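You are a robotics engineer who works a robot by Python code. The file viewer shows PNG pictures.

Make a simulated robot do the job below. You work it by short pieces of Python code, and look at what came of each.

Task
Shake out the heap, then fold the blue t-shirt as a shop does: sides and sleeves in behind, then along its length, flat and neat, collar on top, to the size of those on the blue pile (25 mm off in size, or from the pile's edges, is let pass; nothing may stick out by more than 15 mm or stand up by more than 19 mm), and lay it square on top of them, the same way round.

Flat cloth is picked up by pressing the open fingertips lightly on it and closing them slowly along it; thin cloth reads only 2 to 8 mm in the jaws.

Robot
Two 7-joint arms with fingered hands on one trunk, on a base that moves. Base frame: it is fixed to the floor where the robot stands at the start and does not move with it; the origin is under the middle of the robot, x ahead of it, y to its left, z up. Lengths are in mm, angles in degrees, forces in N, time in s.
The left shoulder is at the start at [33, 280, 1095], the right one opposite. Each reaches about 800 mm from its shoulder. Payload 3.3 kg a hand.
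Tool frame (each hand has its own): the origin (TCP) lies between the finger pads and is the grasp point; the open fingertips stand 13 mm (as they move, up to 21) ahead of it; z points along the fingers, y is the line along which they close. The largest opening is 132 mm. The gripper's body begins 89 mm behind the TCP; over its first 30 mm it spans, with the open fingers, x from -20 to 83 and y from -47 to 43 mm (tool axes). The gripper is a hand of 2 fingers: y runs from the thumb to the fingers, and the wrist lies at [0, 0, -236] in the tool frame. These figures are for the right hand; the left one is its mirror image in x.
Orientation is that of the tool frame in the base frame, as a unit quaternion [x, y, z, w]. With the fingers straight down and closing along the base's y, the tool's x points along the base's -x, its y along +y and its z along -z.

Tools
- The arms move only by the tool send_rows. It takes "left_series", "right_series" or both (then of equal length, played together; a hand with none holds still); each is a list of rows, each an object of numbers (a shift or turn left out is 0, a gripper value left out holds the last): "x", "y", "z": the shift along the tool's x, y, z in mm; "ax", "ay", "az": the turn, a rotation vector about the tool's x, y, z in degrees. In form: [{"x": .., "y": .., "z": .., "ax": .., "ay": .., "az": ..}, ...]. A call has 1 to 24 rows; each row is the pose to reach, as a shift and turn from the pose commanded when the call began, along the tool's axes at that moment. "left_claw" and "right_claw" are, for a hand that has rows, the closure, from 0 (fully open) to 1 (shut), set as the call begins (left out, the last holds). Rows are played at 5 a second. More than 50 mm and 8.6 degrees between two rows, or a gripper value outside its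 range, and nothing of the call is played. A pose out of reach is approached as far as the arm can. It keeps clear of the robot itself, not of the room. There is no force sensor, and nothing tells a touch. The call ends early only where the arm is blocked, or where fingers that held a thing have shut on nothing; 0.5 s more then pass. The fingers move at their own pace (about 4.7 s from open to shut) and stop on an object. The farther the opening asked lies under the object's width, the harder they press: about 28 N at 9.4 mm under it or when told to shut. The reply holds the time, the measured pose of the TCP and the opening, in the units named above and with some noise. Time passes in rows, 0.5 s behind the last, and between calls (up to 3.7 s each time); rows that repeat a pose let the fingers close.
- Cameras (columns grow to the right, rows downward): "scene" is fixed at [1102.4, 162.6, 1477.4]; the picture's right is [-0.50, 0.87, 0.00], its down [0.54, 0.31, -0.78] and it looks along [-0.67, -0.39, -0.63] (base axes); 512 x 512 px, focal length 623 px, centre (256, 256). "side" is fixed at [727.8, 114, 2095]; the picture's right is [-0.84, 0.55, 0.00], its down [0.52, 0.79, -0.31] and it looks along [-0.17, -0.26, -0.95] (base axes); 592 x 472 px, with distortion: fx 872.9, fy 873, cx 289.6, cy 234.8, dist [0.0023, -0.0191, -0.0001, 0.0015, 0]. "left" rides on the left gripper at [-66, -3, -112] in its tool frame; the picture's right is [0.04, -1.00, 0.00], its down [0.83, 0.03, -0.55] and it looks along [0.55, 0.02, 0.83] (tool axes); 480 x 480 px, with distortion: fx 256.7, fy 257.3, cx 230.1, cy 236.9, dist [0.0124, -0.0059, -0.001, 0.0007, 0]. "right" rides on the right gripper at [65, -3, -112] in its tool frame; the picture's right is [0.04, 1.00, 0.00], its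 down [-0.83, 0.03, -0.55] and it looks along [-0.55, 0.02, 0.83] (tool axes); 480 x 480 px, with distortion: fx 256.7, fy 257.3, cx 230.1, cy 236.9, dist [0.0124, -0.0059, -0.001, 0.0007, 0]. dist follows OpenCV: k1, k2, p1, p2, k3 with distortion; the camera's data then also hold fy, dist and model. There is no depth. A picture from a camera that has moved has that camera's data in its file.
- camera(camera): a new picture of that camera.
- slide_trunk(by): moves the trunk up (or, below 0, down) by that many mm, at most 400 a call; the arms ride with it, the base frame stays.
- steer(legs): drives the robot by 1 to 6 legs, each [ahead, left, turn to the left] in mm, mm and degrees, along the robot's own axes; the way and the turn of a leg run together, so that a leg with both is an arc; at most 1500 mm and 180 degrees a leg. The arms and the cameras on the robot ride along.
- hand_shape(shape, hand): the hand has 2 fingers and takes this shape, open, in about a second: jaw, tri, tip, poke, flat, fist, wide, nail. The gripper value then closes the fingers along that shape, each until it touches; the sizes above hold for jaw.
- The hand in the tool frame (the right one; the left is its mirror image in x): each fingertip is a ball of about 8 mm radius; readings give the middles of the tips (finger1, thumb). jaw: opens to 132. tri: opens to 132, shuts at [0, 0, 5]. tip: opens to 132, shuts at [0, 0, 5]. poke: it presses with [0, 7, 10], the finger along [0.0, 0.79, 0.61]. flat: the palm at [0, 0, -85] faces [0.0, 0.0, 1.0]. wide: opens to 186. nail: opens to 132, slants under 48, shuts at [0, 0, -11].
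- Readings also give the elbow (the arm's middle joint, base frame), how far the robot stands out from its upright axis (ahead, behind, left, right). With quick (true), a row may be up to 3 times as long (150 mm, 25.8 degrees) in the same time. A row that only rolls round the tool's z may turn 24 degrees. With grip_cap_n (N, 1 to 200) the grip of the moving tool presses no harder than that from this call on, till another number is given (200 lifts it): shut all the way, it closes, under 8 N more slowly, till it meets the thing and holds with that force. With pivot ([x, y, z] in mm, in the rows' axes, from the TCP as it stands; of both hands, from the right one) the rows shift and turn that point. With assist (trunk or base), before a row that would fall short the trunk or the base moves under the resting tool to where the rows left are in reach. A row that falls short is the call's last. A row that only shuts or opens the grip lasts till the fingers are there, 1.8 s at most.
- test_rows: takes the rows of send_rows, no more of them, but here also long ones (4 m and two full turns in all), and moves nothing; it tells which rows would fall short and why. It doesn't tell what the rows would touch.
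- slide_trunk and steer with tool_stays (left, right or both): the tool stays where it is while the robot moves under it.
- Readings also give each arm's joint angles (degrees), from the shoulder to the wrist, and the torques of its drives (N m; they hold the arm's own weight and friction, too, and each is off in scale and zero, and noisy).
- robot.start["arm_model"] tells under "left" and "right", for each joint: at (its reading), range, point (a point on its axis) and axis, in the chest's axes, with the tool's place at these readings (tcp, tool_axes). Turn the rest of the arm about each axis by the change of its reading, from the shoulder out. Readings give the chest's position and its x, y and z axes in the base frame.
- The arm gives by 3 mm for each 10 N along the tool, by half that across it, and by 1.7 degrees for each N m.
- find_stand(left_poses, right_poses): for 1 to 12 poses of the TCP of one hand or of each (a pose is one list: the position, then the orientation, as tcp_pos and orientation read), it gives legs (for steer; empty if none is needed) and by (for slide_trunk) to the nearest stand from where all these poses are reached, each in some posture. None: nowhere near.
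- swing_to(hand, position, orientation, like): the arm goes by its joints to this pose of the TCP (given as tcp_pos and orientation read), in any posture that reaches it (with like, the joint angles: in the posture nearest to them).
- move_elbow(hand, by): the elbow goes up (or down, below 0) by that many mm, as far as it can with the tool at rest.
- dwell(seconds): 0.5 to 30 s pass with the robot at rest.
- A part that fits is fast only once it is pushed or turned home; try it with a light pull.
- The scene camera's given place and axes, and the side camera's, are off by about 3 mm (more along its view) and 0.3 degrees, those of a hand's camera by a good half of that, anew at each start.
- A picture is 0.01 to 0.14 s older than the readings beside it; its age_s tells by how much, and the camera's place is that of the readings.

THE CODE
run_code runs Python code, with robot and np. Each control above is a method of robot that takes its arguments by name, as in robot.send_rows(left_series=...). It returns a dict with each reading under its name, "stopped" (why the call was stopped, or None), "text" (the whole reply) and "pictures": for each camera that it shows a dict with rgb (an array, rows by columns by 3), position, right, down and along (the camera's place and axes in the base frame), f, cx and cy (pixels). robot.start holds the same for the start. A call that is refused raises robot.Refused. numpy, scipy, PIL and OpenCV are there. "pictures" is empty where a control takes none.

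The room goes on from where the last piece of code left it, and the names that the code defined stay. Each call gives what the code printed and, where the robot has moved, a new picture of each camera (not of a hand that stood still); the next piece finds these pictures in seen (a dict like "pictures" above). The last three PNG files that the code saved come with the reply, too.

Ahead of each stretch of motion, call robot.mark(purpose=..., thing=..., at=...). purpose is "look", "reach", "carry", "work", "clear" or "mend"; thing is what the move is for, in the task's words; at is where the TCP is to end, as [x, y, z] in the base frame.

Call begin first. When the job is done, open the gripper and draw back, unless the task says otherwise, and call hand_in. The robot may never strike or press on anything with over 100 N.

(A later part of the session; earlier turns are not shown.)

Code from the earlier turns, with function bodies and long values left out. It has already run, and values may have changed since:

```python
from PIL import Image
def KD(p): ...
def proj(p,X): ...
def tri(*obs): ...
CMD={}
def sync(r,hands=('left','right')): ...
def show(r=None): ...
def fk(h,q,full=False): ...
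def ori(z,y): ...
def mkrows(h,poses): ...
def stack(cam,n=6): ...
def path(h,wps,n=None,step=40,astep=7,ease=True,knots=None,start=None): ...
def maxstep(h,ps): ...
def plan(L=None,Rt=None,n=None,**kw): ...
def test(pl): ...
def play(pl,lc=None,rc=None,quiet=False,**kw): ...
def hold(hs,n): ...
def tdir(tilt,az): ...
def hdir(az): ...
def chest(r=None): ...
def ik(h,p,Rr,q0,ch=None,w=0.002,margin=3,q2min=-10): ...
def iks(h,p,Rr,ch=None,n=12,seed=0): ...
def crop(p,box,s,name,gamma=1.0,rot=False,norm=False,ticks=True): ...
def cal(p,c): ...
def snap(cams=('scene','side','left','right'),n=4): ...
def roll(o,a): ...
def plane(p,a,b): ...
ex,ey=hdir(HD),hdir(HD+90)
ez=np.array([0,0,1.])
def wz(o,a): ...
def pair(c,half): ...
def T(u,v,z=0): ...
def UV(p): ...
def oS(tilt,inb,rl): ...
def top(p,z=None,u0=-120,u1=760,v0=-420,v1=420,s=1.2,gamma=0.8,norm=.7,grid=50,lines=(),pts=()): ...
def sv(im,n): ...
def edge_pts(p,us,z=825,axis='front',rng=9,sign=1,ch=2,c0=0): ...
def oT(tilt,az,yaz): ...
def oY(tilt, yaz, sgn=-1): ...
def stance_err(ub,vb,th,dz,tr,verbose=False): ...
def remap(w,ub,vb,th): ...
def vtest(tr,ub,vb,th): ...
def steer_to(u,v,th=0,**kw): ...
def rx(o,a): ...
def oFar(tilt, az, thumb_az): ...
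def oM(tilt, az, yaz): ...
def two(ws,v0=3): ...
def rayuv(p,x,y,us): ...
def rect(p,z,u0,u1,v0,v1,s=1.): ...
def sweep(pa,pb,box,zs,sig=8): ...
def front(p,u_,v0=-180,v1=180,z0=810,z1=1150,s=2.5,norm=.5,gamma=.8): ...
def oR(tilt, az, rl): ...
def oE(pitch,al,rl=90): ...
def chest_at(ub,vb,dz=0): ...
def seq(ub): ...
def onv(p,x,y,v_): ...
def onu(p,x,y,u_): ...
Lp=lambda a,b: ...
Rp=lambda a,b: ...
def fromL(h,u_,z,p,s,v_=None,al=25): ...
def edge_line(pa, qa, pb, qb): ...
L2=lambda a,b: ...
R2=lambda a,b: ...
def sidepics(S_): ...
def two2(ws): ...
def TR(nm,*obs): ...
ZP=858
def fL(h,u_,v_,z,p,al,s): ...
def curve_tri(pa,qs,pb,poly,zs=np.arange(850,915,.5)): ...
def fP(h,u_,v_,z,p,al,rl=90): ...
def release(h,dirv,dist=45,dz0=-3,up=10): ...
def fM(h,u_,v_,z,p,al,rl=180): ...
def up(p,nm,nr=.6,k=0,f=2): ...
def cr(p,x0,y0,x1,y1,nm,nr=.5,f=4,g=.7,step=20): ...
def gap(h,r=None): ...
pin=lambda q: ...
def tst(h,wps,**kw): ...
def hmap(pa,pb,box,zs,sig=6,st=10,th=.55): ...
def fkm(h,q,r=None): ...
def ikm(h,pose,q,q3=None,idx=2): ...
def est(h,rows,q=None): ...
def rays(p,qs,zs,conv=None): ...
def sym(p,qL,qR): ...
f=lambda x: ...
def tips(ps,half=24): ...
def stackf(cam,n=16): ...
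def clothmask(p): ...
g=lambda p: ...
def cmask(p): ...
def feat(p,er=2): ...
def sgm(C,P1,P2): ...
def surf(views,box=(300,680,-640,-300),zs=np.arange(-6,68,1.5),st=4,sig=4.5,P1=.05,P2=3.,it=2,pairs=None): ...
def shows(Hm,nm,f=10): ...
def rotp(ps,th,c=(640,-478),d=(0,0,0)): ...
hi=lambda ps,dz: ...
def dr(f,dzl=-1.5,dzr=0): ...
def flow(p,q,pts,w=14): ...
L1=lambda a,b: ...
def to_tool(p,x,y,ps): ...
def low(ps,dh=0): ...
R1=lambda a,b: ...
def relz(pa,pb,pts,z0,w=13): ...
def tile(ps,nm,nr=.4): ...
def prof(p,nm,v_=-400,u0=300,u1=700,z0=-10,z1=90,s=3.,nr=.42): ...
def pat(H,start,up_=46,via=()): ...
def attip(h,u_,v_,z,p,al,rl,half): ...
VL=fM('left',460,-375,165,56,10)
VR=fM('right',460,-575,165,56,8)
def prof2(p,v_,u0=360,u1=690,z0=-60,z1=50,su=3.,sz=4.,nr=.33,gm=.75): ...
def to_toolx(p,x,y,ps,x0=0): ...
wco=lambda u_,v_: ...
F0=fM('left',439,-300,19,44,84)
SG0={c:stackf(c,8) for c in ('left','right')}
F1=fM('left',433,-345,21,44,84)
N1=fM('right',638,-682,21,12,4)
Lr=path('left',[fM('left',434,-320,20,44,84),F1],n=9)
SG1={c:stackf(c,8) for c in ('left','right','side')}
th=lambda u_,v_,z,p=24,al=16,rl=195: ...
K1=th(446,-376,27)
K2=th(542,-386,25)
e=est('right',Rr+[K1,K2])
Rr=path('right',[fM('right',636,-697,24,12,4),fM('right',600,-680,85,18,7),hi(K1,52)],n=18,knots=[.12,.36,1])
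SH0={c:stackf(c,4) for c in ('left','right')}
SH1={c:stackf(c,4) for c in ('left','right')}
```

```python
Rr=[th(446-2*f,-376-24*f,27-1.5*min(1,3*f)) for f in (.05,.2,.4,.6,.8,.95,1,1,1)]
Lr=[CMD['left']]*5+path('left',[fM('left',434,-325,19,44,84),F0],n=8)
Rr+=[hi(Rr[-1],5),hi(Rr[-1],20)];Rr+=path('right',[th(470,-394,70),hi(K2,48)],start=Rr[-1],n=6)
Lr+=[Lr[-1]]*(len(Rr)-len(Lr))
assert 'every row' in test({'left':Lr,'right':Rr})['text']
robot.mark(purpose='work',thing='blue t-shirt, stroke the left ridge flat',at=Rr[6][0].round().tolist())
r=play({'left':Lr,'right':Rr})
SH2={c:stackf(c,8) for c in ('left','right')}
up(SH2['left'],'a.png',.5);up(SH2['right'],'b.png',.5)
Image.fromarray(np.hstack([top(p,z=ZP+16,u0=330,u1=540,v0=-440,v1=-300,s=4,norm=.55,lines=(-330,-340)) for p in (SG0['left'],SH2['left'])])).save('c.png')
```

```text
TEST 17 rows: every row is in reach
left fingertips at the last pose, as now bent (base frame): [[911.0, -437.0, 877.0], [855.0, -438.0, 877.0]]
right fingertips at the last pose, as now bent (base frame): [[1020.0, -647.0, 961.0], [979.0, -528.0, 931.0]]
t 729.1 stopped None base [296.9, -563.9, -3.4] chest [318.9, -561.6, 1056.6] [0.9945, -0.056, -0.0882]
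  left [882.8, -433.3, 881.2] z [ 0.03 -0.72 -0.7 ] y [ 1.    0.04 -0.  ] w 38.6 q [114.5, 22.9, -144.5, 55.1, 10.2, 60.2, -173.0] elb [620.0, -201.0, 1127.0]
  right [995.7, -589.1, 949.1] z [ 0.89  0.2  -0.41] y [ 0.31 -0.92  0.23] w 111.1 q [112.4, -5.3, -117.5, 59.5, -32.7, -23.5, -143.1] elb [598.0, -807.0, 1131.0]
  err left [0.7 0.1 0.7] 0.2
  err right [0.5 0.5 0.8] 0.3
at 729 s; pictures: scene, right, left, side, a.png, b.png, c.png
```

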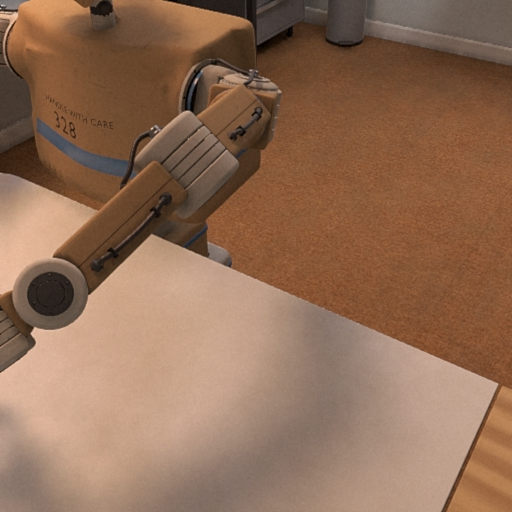

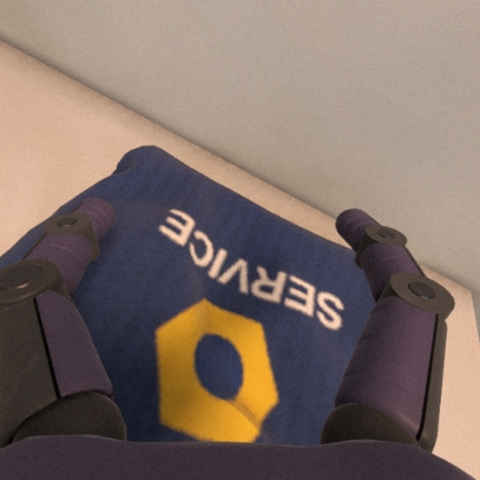

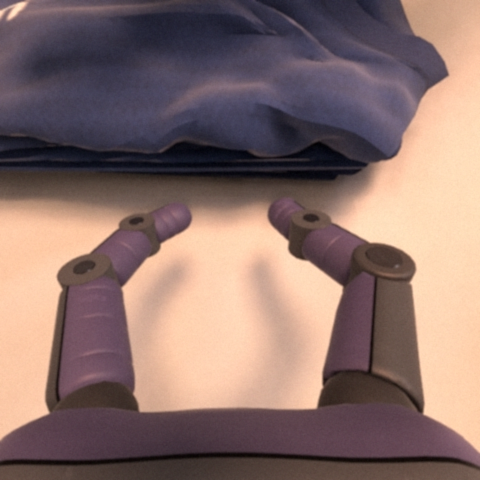

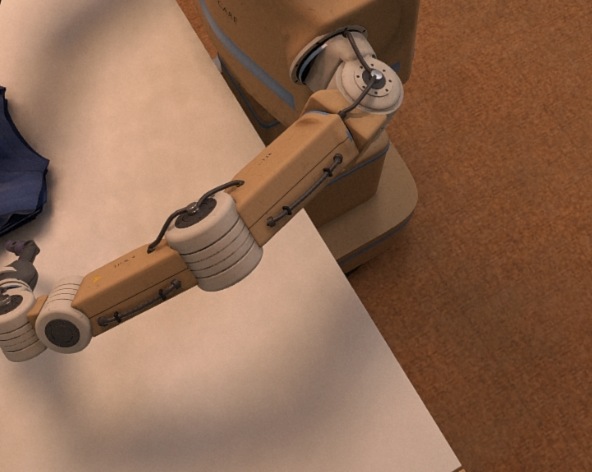

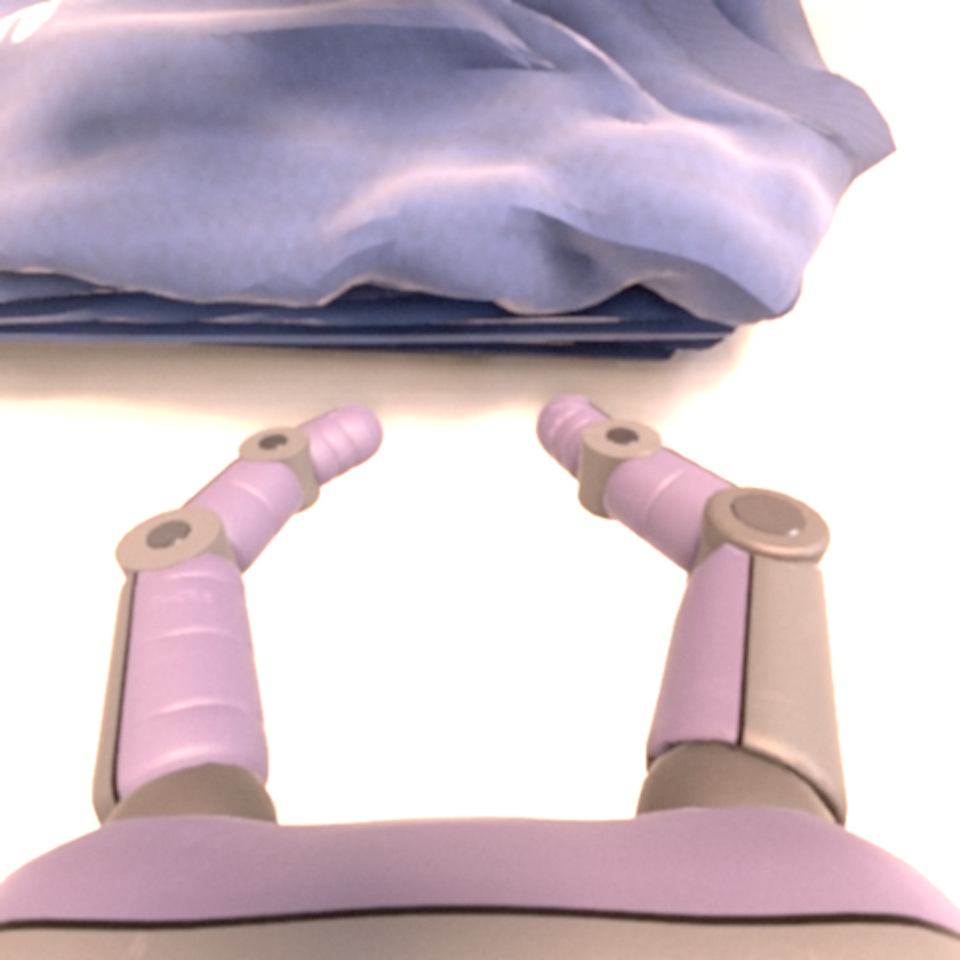

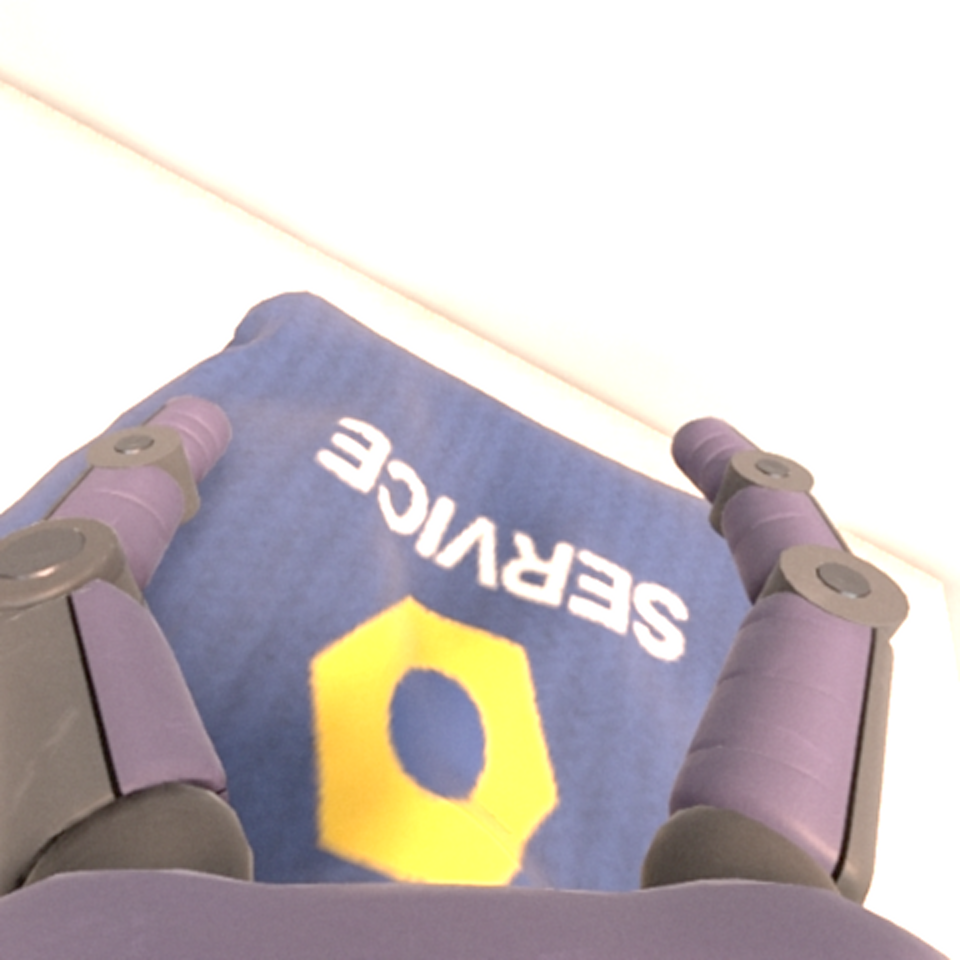

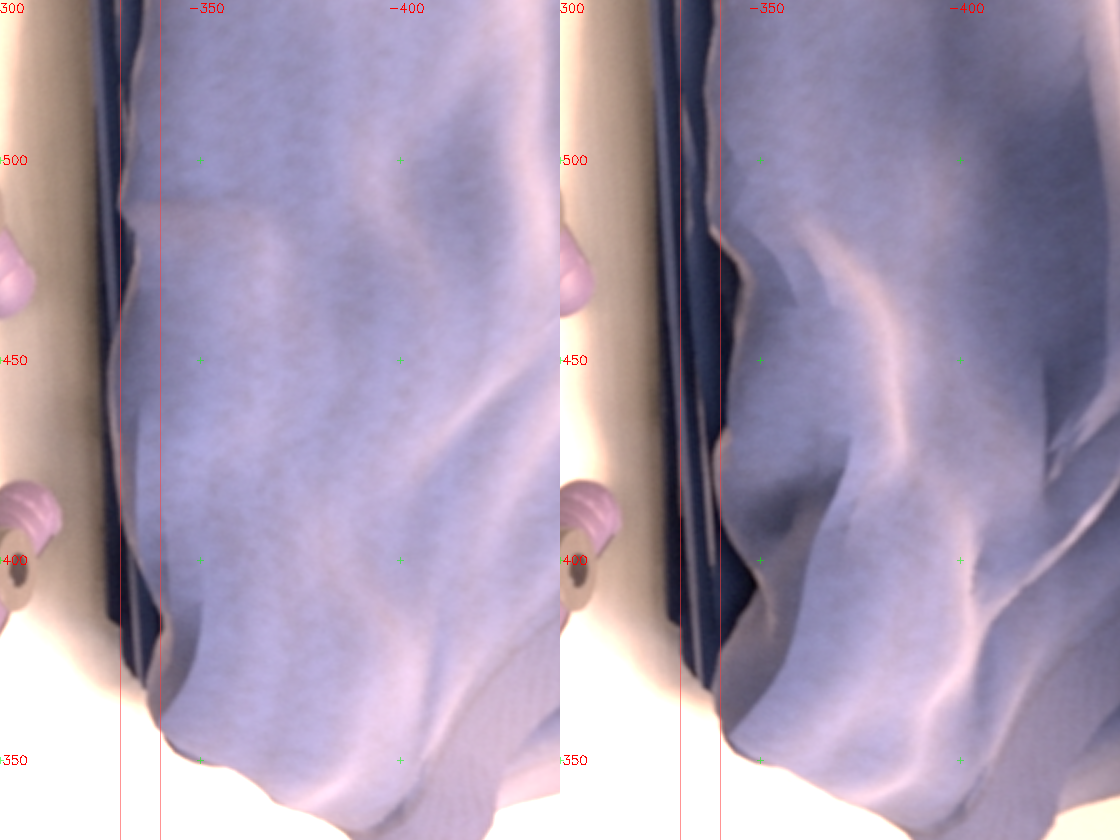

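```python
SH2={c:stackf(c,16) for c in ('left','right')}
Hm=surf([SH2['left'],SH2['right']],box=(420,640,-500,-320),zs=np.arange(21,66,1.5),sig=5,it=2);shows(Hm,'a.png',f=14)
Image.fromarray(np.hstack([top(p,z=ZP+42,u0=400,u1=620,v0=-500,v1=-330,s=3.5,norm=.55,lines=()) for p in (SH2['left'],SH2['right'])])).save('b.png')
```

```text
pct 5,25,50,75,90,95,98,99.5 [ 1.8  6.1 11.6 19.1 23.8 24.8 25.2 30.4]
at 729 s; pictures: a.png, b.png
```

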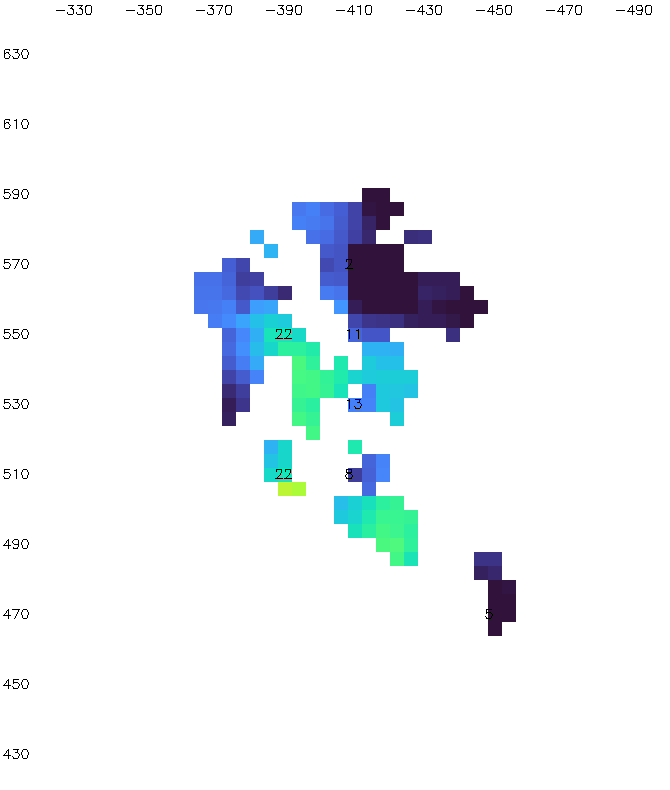

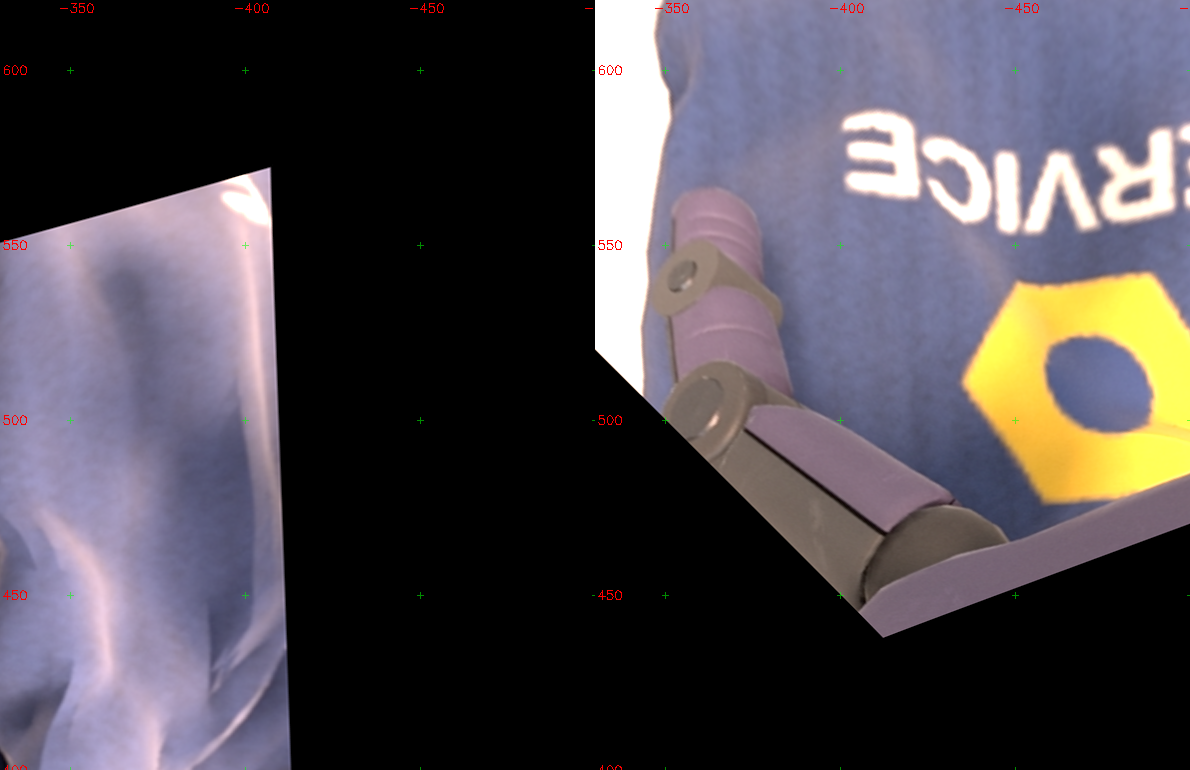

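```python
K2=th(552,-396,24,15,9,195);K3=th(491,-401,24,15,9,195)
seq_=lambda H:[hi(H,d) for d in (32,17,7,2,0,0,3,14,32)]
Rr=path('right',[hi(K2,46)],n=3,ease=False)+seq_(K2)
Rr+=[(0.5*(hi(K2,50)[0]+hi(K3,50)[0])+ex*18,K2[1]),(0.5*(hi(K2,52)[0]+hi(K3,52)[0])-ex*8,K2[1]),hi(K3,46)]+seq_(K3)
n1=len(Rr)
Rr2=path('right',[fM('right',455,-560,105,46,12,180)],start=Rr[-1],n=9)
LKl=fP('left',470,-280,55,14,42)
Lr=path('left',[fM('left',455,-285,55,30,62,135),LKl],n=18);Lr+=[Lr[-1]]*(n1-18)
print(n1,maxstep('right',Rr),maxstep('left',Lr),[round(low(q,27)) for q in Lr[:18:2]],tips(LKl,53))
r=test({'left':Lr,'right':Rr});print(min(x[1][2] for x in est('right',Rr+Rr2)),min(x[1][2] for x in est('left',Lr)))
print(UV(K3[0]+K3[1].apply([-40,0,-120]))-[0,0,ZP],UV(K3[0]+K3[1].apply([0,0,-236]))-[0,0,ZP])
```

```text
24 (np.float64(26.0768096208106), np.float64(3.7991107334884293)) (np.float64(6.592158514109041), np.float64(7.308828521038743)) [9, 13, 17, 16, 9, -2, -12, -18, -23] [[459.8, -270.8, 3.8], [478.8, -287.9, 106.7]]
TEST 24 rows: every row is in reach
left fingertips at the last pose, as now bent (base frame): [[910.0, -414.0, 886.0], [919.0, -423.0, 941.0]]
right fingertips at the last pose, as now bent (base frame): [[948.0, -664.0, 946.0], [928.0, -540.0, 914.0]]
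1086.0 1059.0
[ 377.50213556 -492.53692677   35.15687256] [ 275.09158374 -498.27535442  102.50038987]
at 729 s; pictures: scene, side
```

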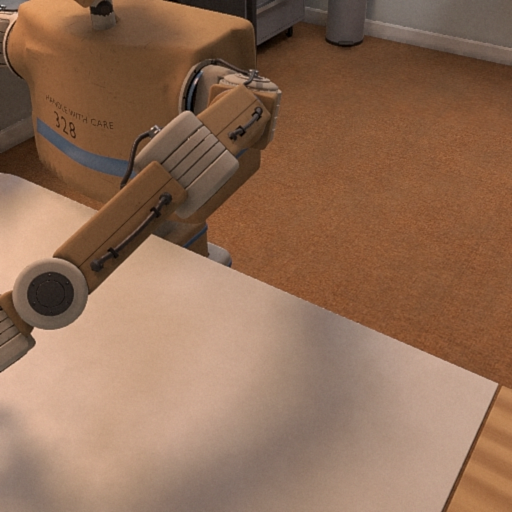

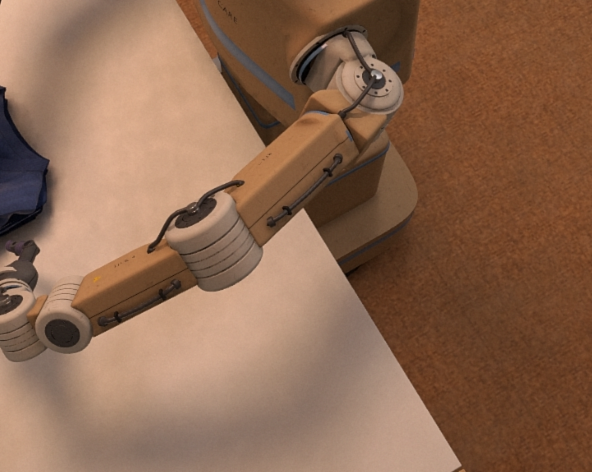

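```python
robot.mark(purpose='work',thing='blue t-shirt, pat the ridge flat',at=K3[0].round().tolist())
r=play({'left':Lr,'right':Rr},lc=0.3,quiet=True)
robot.mark(purpose='clear',thing='blue t-shirt',at=Rr2[-1][0].round().tolist())
r=play({'right':Rr2})
SI0={c:stackf(c,12) for c in ('left','right')}
print(UV(SI0['left']['position'])-[0,0,ZP])
up(SI0['left'],'a.png',.55,k=1)
Image.fromarray(np.vstack([prof(SI0['left'],None,v_=v_,z0=0,z1=80,nr=.6) for v_ in (-360,-400,-450)])).save('b.png')
sv(top(SI0['right'],z=ZP+22,u0=280,u1=700,v0=-660,v1=-280,s=2.3,norm=.55,lines=(-346,-617)),'c.png')
```

```text
t 736.8 stopped None base [296.9, -563.9, -3.4] chest [318.1, -561.7, 1056.1] [0.9946, -0.056, -0.0878]
  left [910.7, -414.1, 915.1] z [ 0.68 -0.69 -0.24] y [-0.17  0.17 -0.97] w 91.3 q [96.8, 53.7, -109.2, 99.3, 3.9, -3.1, -91.2] elb [555.0, -76.0, 1053.0]
  right [879.1, -698.6, 967.1] z [ 0.68  0.1  -0.72] y [ 0.15 -0.99 -0.  ] w 111.1 q [120.8, 15.5, -96.3, 86.3, -69.9, -13.0, -120.3] elb [574.0, -909.0, 1179.0]
  err right [ 0.6 -0.6  0.5] 0.4
[ 429.60107377 -155.33163689   86.        ]
at 737 s; pictures: scene, right, left, side, a.png, b.png, c.png
```

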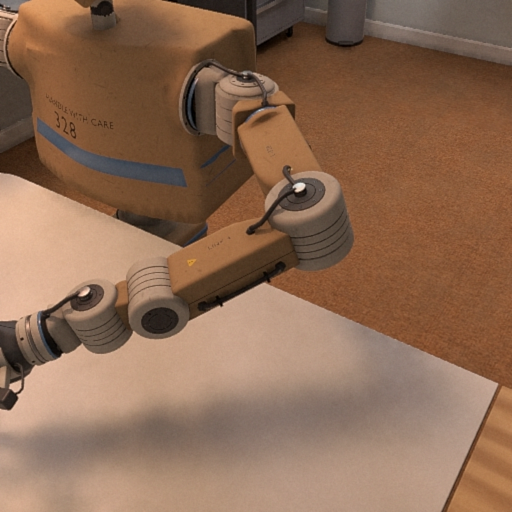

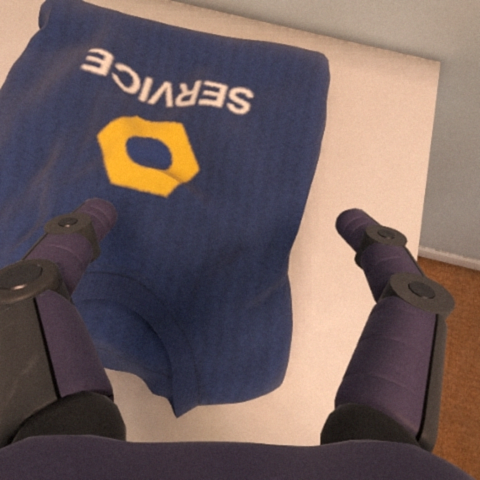

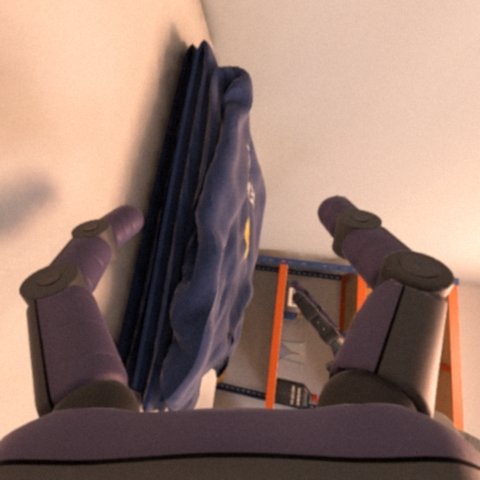

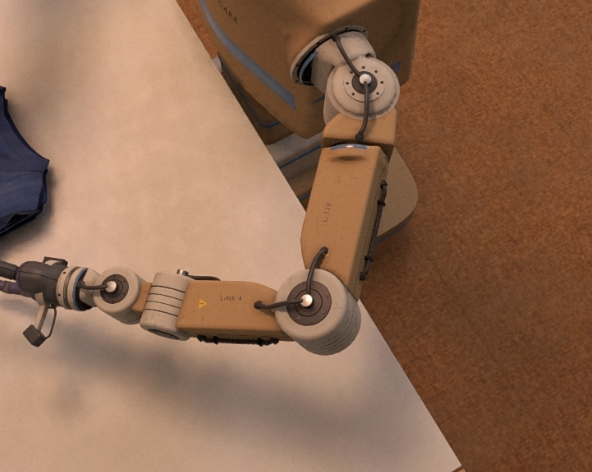

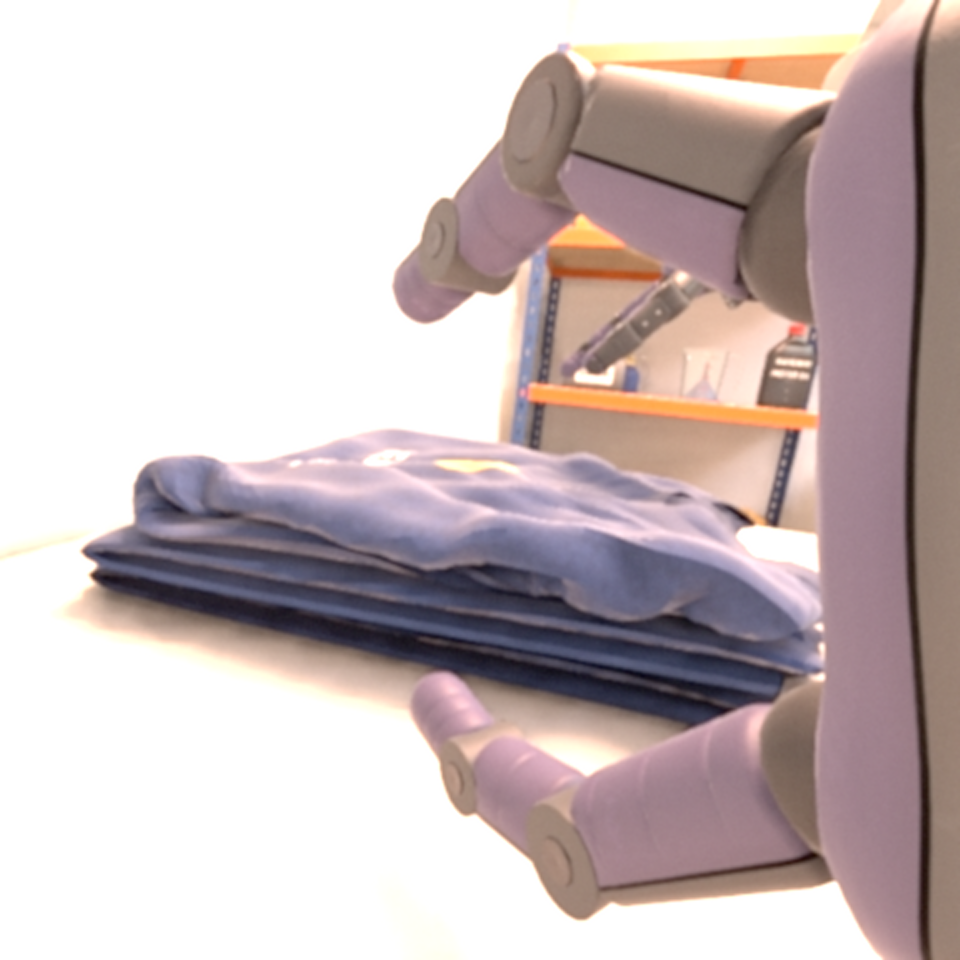

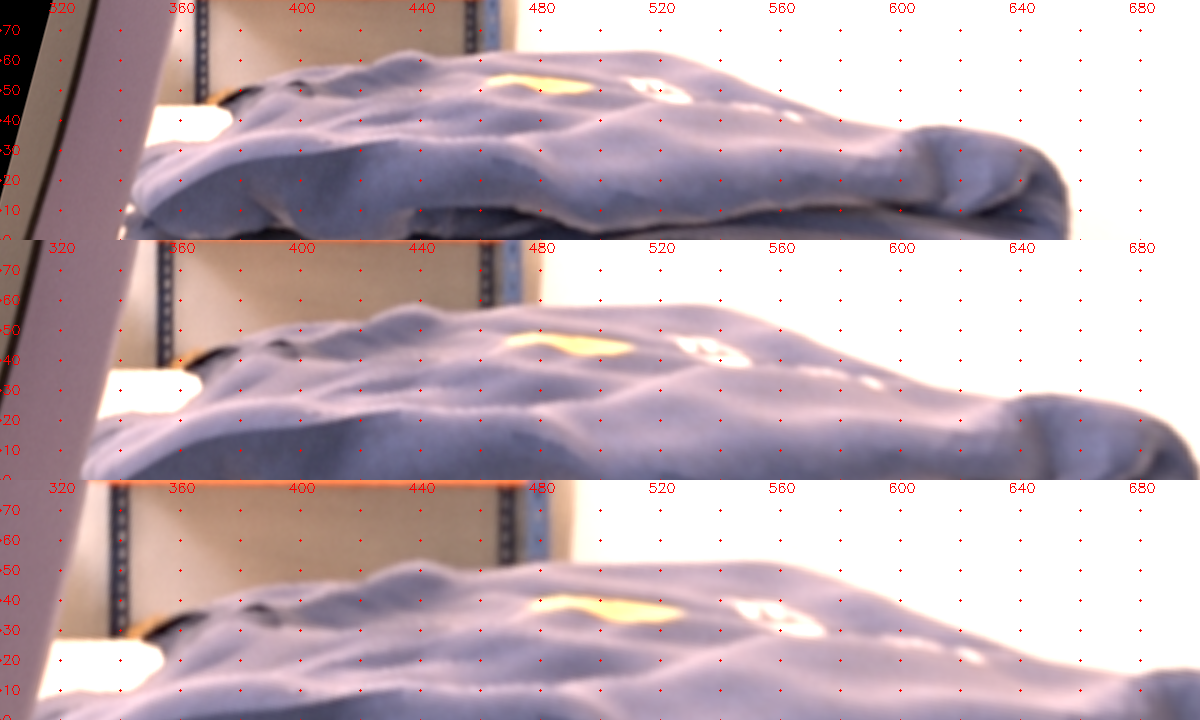

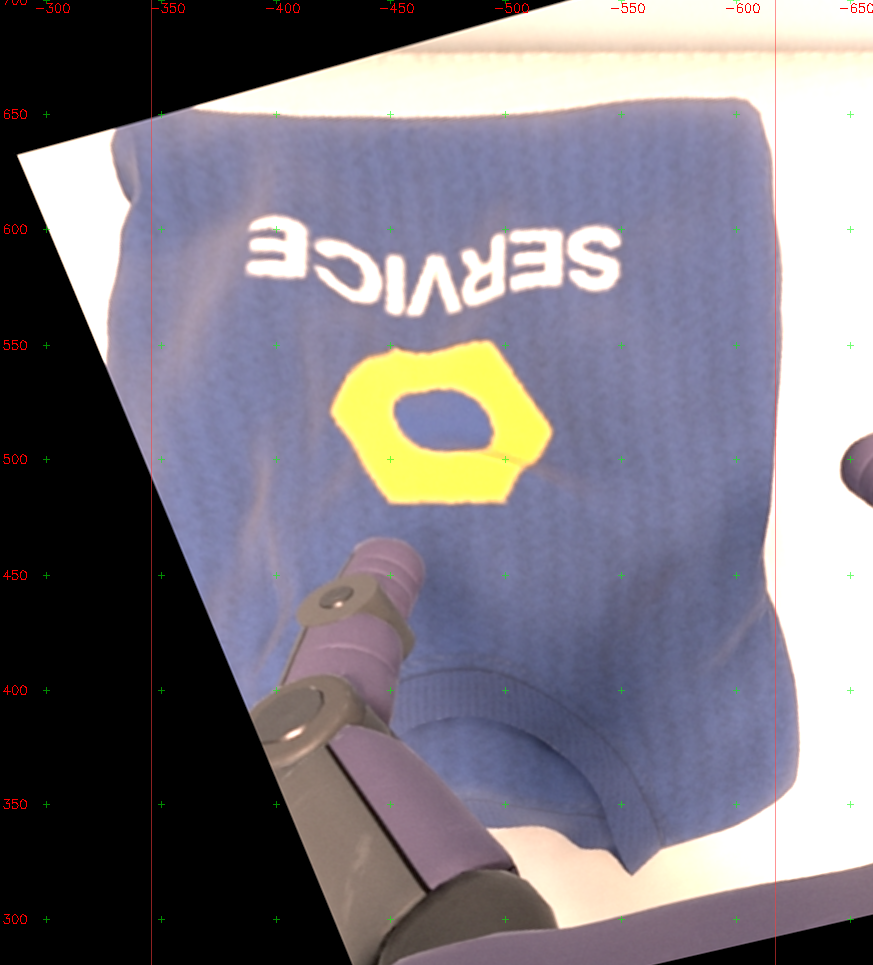

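```python
C0=fM('left',370,-312,17,36,70);C1=fM('left',371,-347,17,36,70)
Q1=fM('left',540,-384,19,27,45);Q2=fM('left',503,-456,19,27,45)
A=path('left',[fM('left',420,-285,52,24,55,135),C0],n=18)
B=path('left',[C1],start=C0,n=6)+path('left',[fM('left',370,-328,19,36,70),fM('left',400,-325,70,33,62),hi(Q1,48)],start=C1,n=14,knots=[.2,.5,1])
pt=lambda H:[hi(H,d) for d in (33,18,8,2,0,0,0,3,15,33)]
Cc=pt(Q1)+[(Q1[0]*.8+Q2[0]*.2+ez*48,Q1[1]),(Q1[0]*.45+Q2[0]*.55+ez*52,Q1[1]),(Q1[0]*.1+Q2[0]*.9+ez*47,Q1[1])]+pt(Q2)
print(maxstep('left',A+B+Cc),[round(low(q,max(-19,27-2.8*i))) for i,q in enumerate(A)])
for q in B[5:14]: print(pin(q).round())
r=test({'left':A+B[:6]});r=test({'left':[C0,C1,hi(Q1,48),Q1,hi(Q2,48),Q2]});print(min(x[1][2] for x in est('left',A+B+Cc)))
print('right thumb',tips(CMD['right'],64.5))
```

```text
(np.float64(30.453971447555038), np.float64(6.5151242354578125)) [-23, -19, -15, -10, -5, 0, 6, 11, 17, 21, 24, 25, 25, 22, 18, 14, 9, 7]
[ 371. -348.   16.]
[ 371. -343.   16.]
[ 371. -336.   17.]
[ 370. -329.   18.]
[ 372. -328.   24.]
[ 379. -327.   42.]
[ 389. -327.   61.]
[ 400. -326.   69.]
[ 414. -327.   70.]
TEST 24 rows: every row is in reach
left fingertips at the last pose, as now bent (base frame): [[864.0, -465.0, 875.0], [759.0, -496.0, 875.0]]
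TEST 6 rows: every row is in reach
left fingertips at the last pose, as now bent (base frame): [[977.0, -561.0, 877.0], [896.0, -633.0, 877.0]]
1052.0
right thumb [[468.4, -623.1, 105.0], [441.6, -496.9, 105.0]]
at 737 s; pictures: scene, side
```

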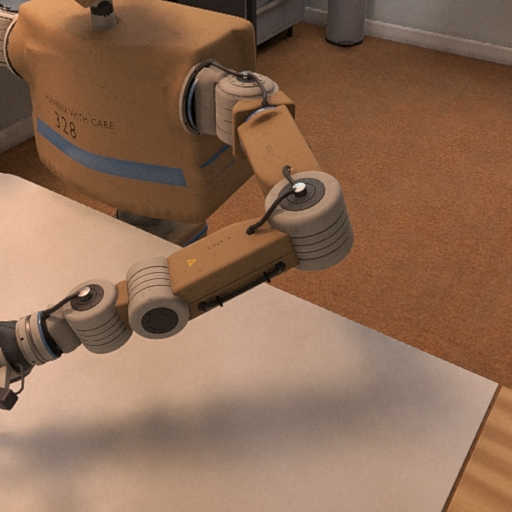

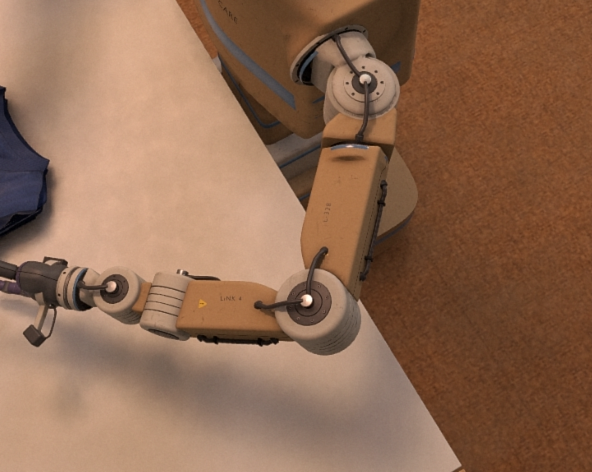

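```python
Rr=path('right',[VR],n=8);Rr+=[Rr[-1]]*10
robot.mark(purpose='mend',thing='blue t-shirt, nudge the left shoulder corner in',at=C1[0].round().tolist())
r=play({'left':A,'right':Rr},lc=1.0,quiet=True);gap('left')
SJ0={'left':stackf('left',3)}
r=play({'left':B[:6]})
SJ1={c:stackf(c,4) for c in ('left','side')}
up(SJ0['left'],'a.png',.5);up(SJ1['left'],'b.png',.5);cr(SJ1['side'],0,70,90,260,'c.png',nr=.36,f=5,step=10,g=.8)
```

```text
left_fingertips [[0.5, 6.8, 4.8], [0.1, -6.0, 3.3]]
t 743.2 stopped None base [296.9, -563.9, -3.4] chest [318.1, -561.8, 1056.8] [0.9946, -0.056, -0.0874]
  left [812.6, -475.7, 880.1] z [ 0.23 -0.78 -0.58] y [ 0.95  0.3  -0.02] w 0.0 q [122.9, 38.2, -138.4, 99.2, 0.7, 20.6, -172.3] elb [580.0, -131.0, 1151.0]
  right [883.5, -713.3, 1027.1] z [ 0.56  0.04 -0.83] y [ 0.08 -1.   -0.  ] w 111.1 q [132.6, 4.0, -107.2, 59.5, -73.5, 14.3, -129.2] elb [553.0, -850.0, 1229.0]
  err left [2.3 0.  2.2] 1.6
at 745 s; pictures: scene, right, left, side, a.png, b.png, c.png
```

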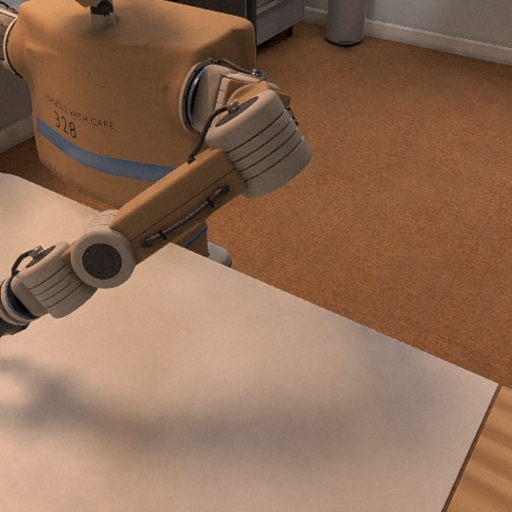

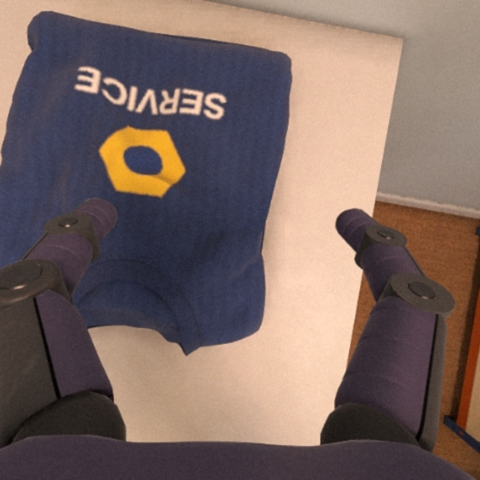

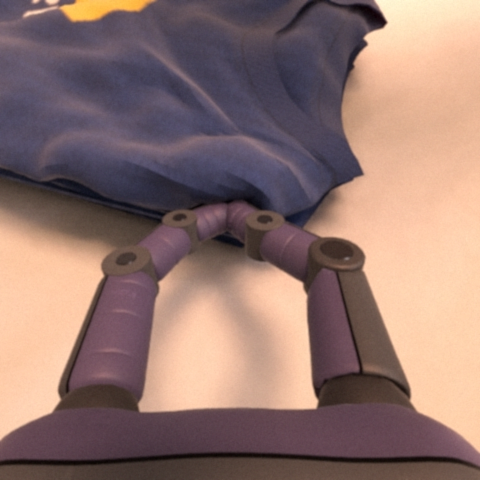

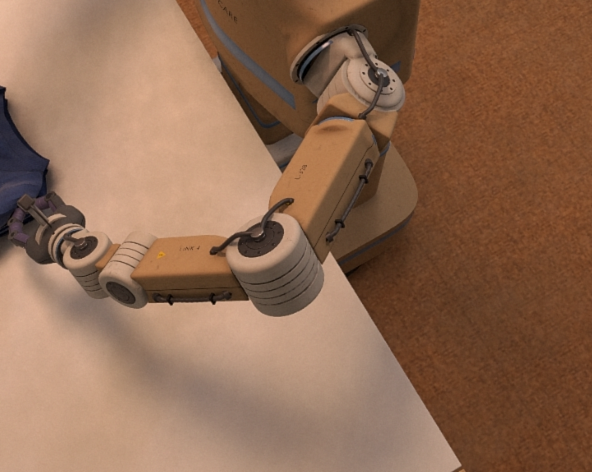

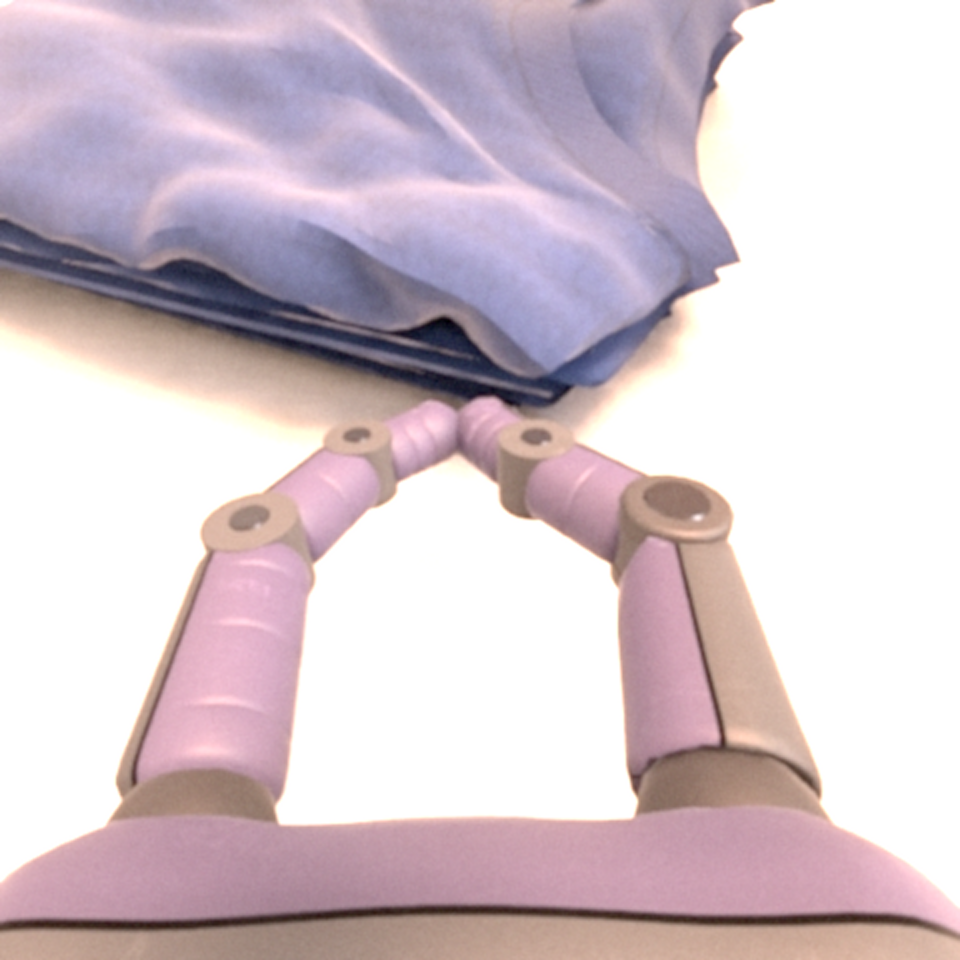

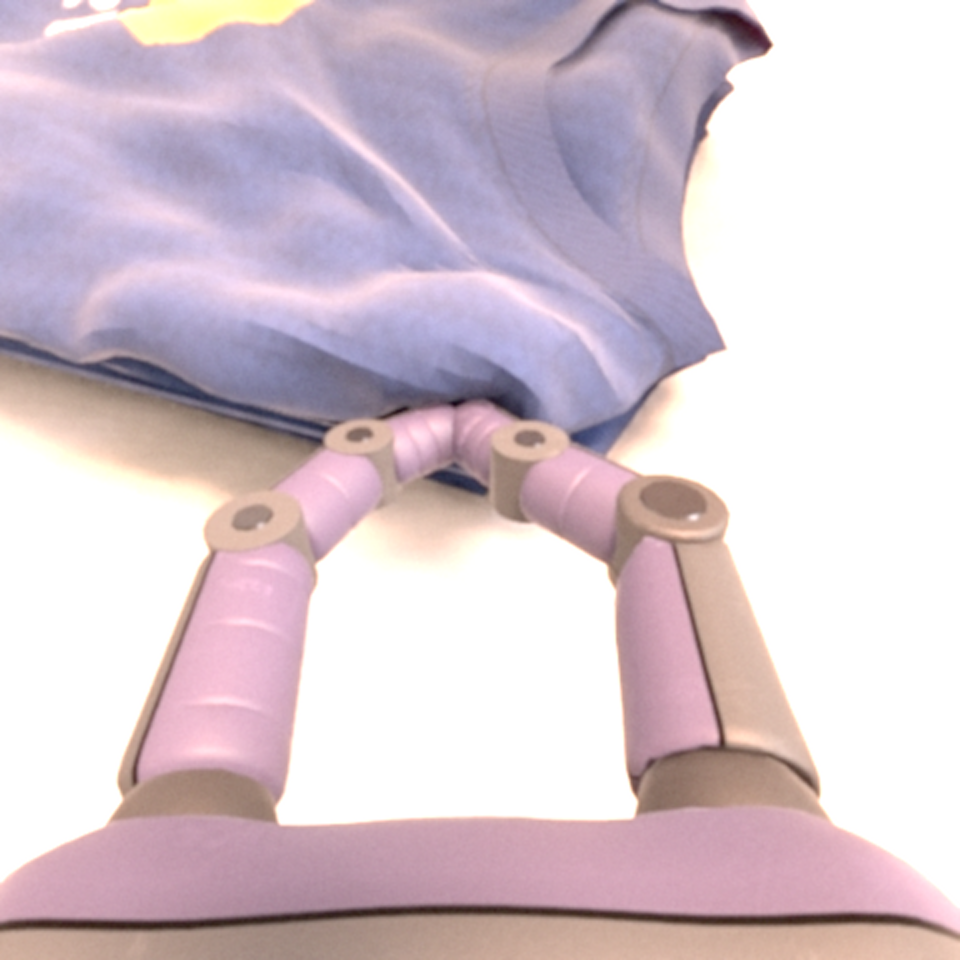

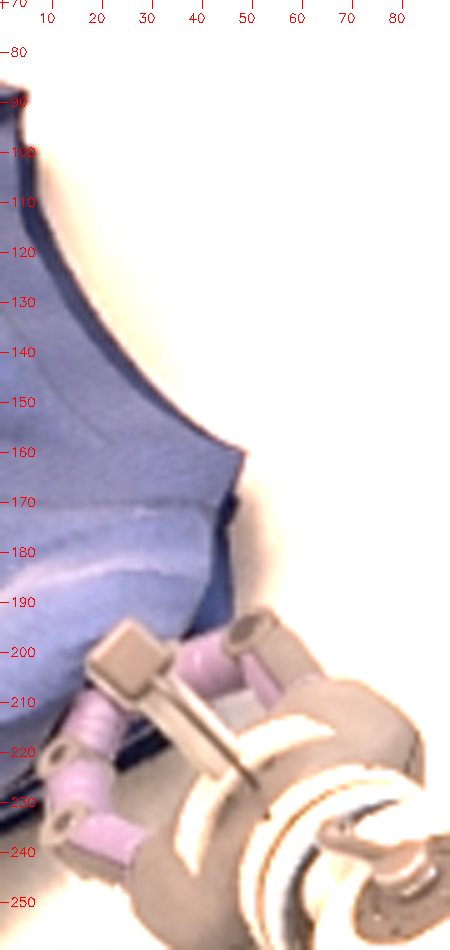

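```python
robot.mark(purpose='work',thing='blue t-shirt, pat the last high spots flat',at=Q2[0].round().tolist())
r=play({'left':B[6:]+pt(Q1)[:6]});print(r['left_joint torques'])
r=play({'left':Cc[6:]},quiet=True)
VL0=fM('left',462,-378,105,46,10)
Lr=path('left',[hi(Q2,55),VL0],n=14)
robot.mark(purpose='clear',thing='blue t-shirt',at=VL[0].round().tolist())
r=play({'left':Lr},lc=0.15,quiet=True)
SK0={c:stackf(c,12) for c in ('left',)}
r=play(plan(L=[VL],n=6))
SK1={c:stackf(c,20) for c in ('left','right','side')}
sv(top(SK1['left'],z=ZP+22,u0=280,u1=700,v0=-660,v1=-280,s=2.3,norm=.6,lines=(-346,-617)),'a.png')
sv(top(SK1['right'],z=ZP+22,u0=280,u1=700,v0=-660,v1=-280,s=2.3,norm=.6,lines=(-346,-617)),'b.png')
Hm=surf([SK1['left'],SK1['right'],SK0['left']],zs=np.arange(9,60,1.5));shows(Hm,'c.png')
```

```text
t 749.2 stopped None base [296.9, -563.9, -3.4] chest [317.8, -562.3, 1057.9] [0.9947, -0.0559, -0.0867]
  left [978.4, -521.8, 882.2] z [ 0.59 -0.66 -0.45] y [ 0.74  0.67 -0.02] w 3.2 q [105.2, 21.1, -124.8, 68.1, -0.7, 5.9, -159.2] elb [631.0, -216.0, 1092.0]
  right [883.4, -713.8, 1026.9] z [ 0.56  0.05 -0.83] y [ 0.08 -1.   -0.  ] w 111.1 q [132.4, 4.1, -107.2, 59.7, -73.4, 14.2, -129.0] elb [554.0, -850.0, 1230.0]
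  err left [3.5 2.  2.9] 1.5
[13.99, -0.39, 3.52, -1.39, 0.1, 0.01, 0.02]
t 758.9 stopped None base [296.9, -563.9, -3.4] chest [318.3, -563.0, 1056.2] [0.9946, -0.0559, -0.0879]
  left [901.3, -509.0, 1028.5] z [ 0.53 -0.13 -0.84] y [ 0.22  0.98 -0.01] w 113.1 q [136.1, -3.8, -120.1, 54.2, -63.3, 27.0, -124.8] elb [572.0, -340.0, 1236.0]
  right [883.5, -714.4, 1026.9] z [ 0.56  0.05 -0.83] y [ 0.08 -1.   -0.  ] w 111.1 q [132.7, 4.0, -107.2, 59.4, -73.6, 14.4, -129.2] elb [553.0, -850.0, 1229.0]
  err left [5.5 3.5 1.4] 1.3
pct 5,25,50,75,90,95,98,99.5 [-4.1 17.6 25.3 32.2 37.2 39.6 41.  55.1]
at 759 s; pictures: scene, left, side, a.png, b.png, c.png
```

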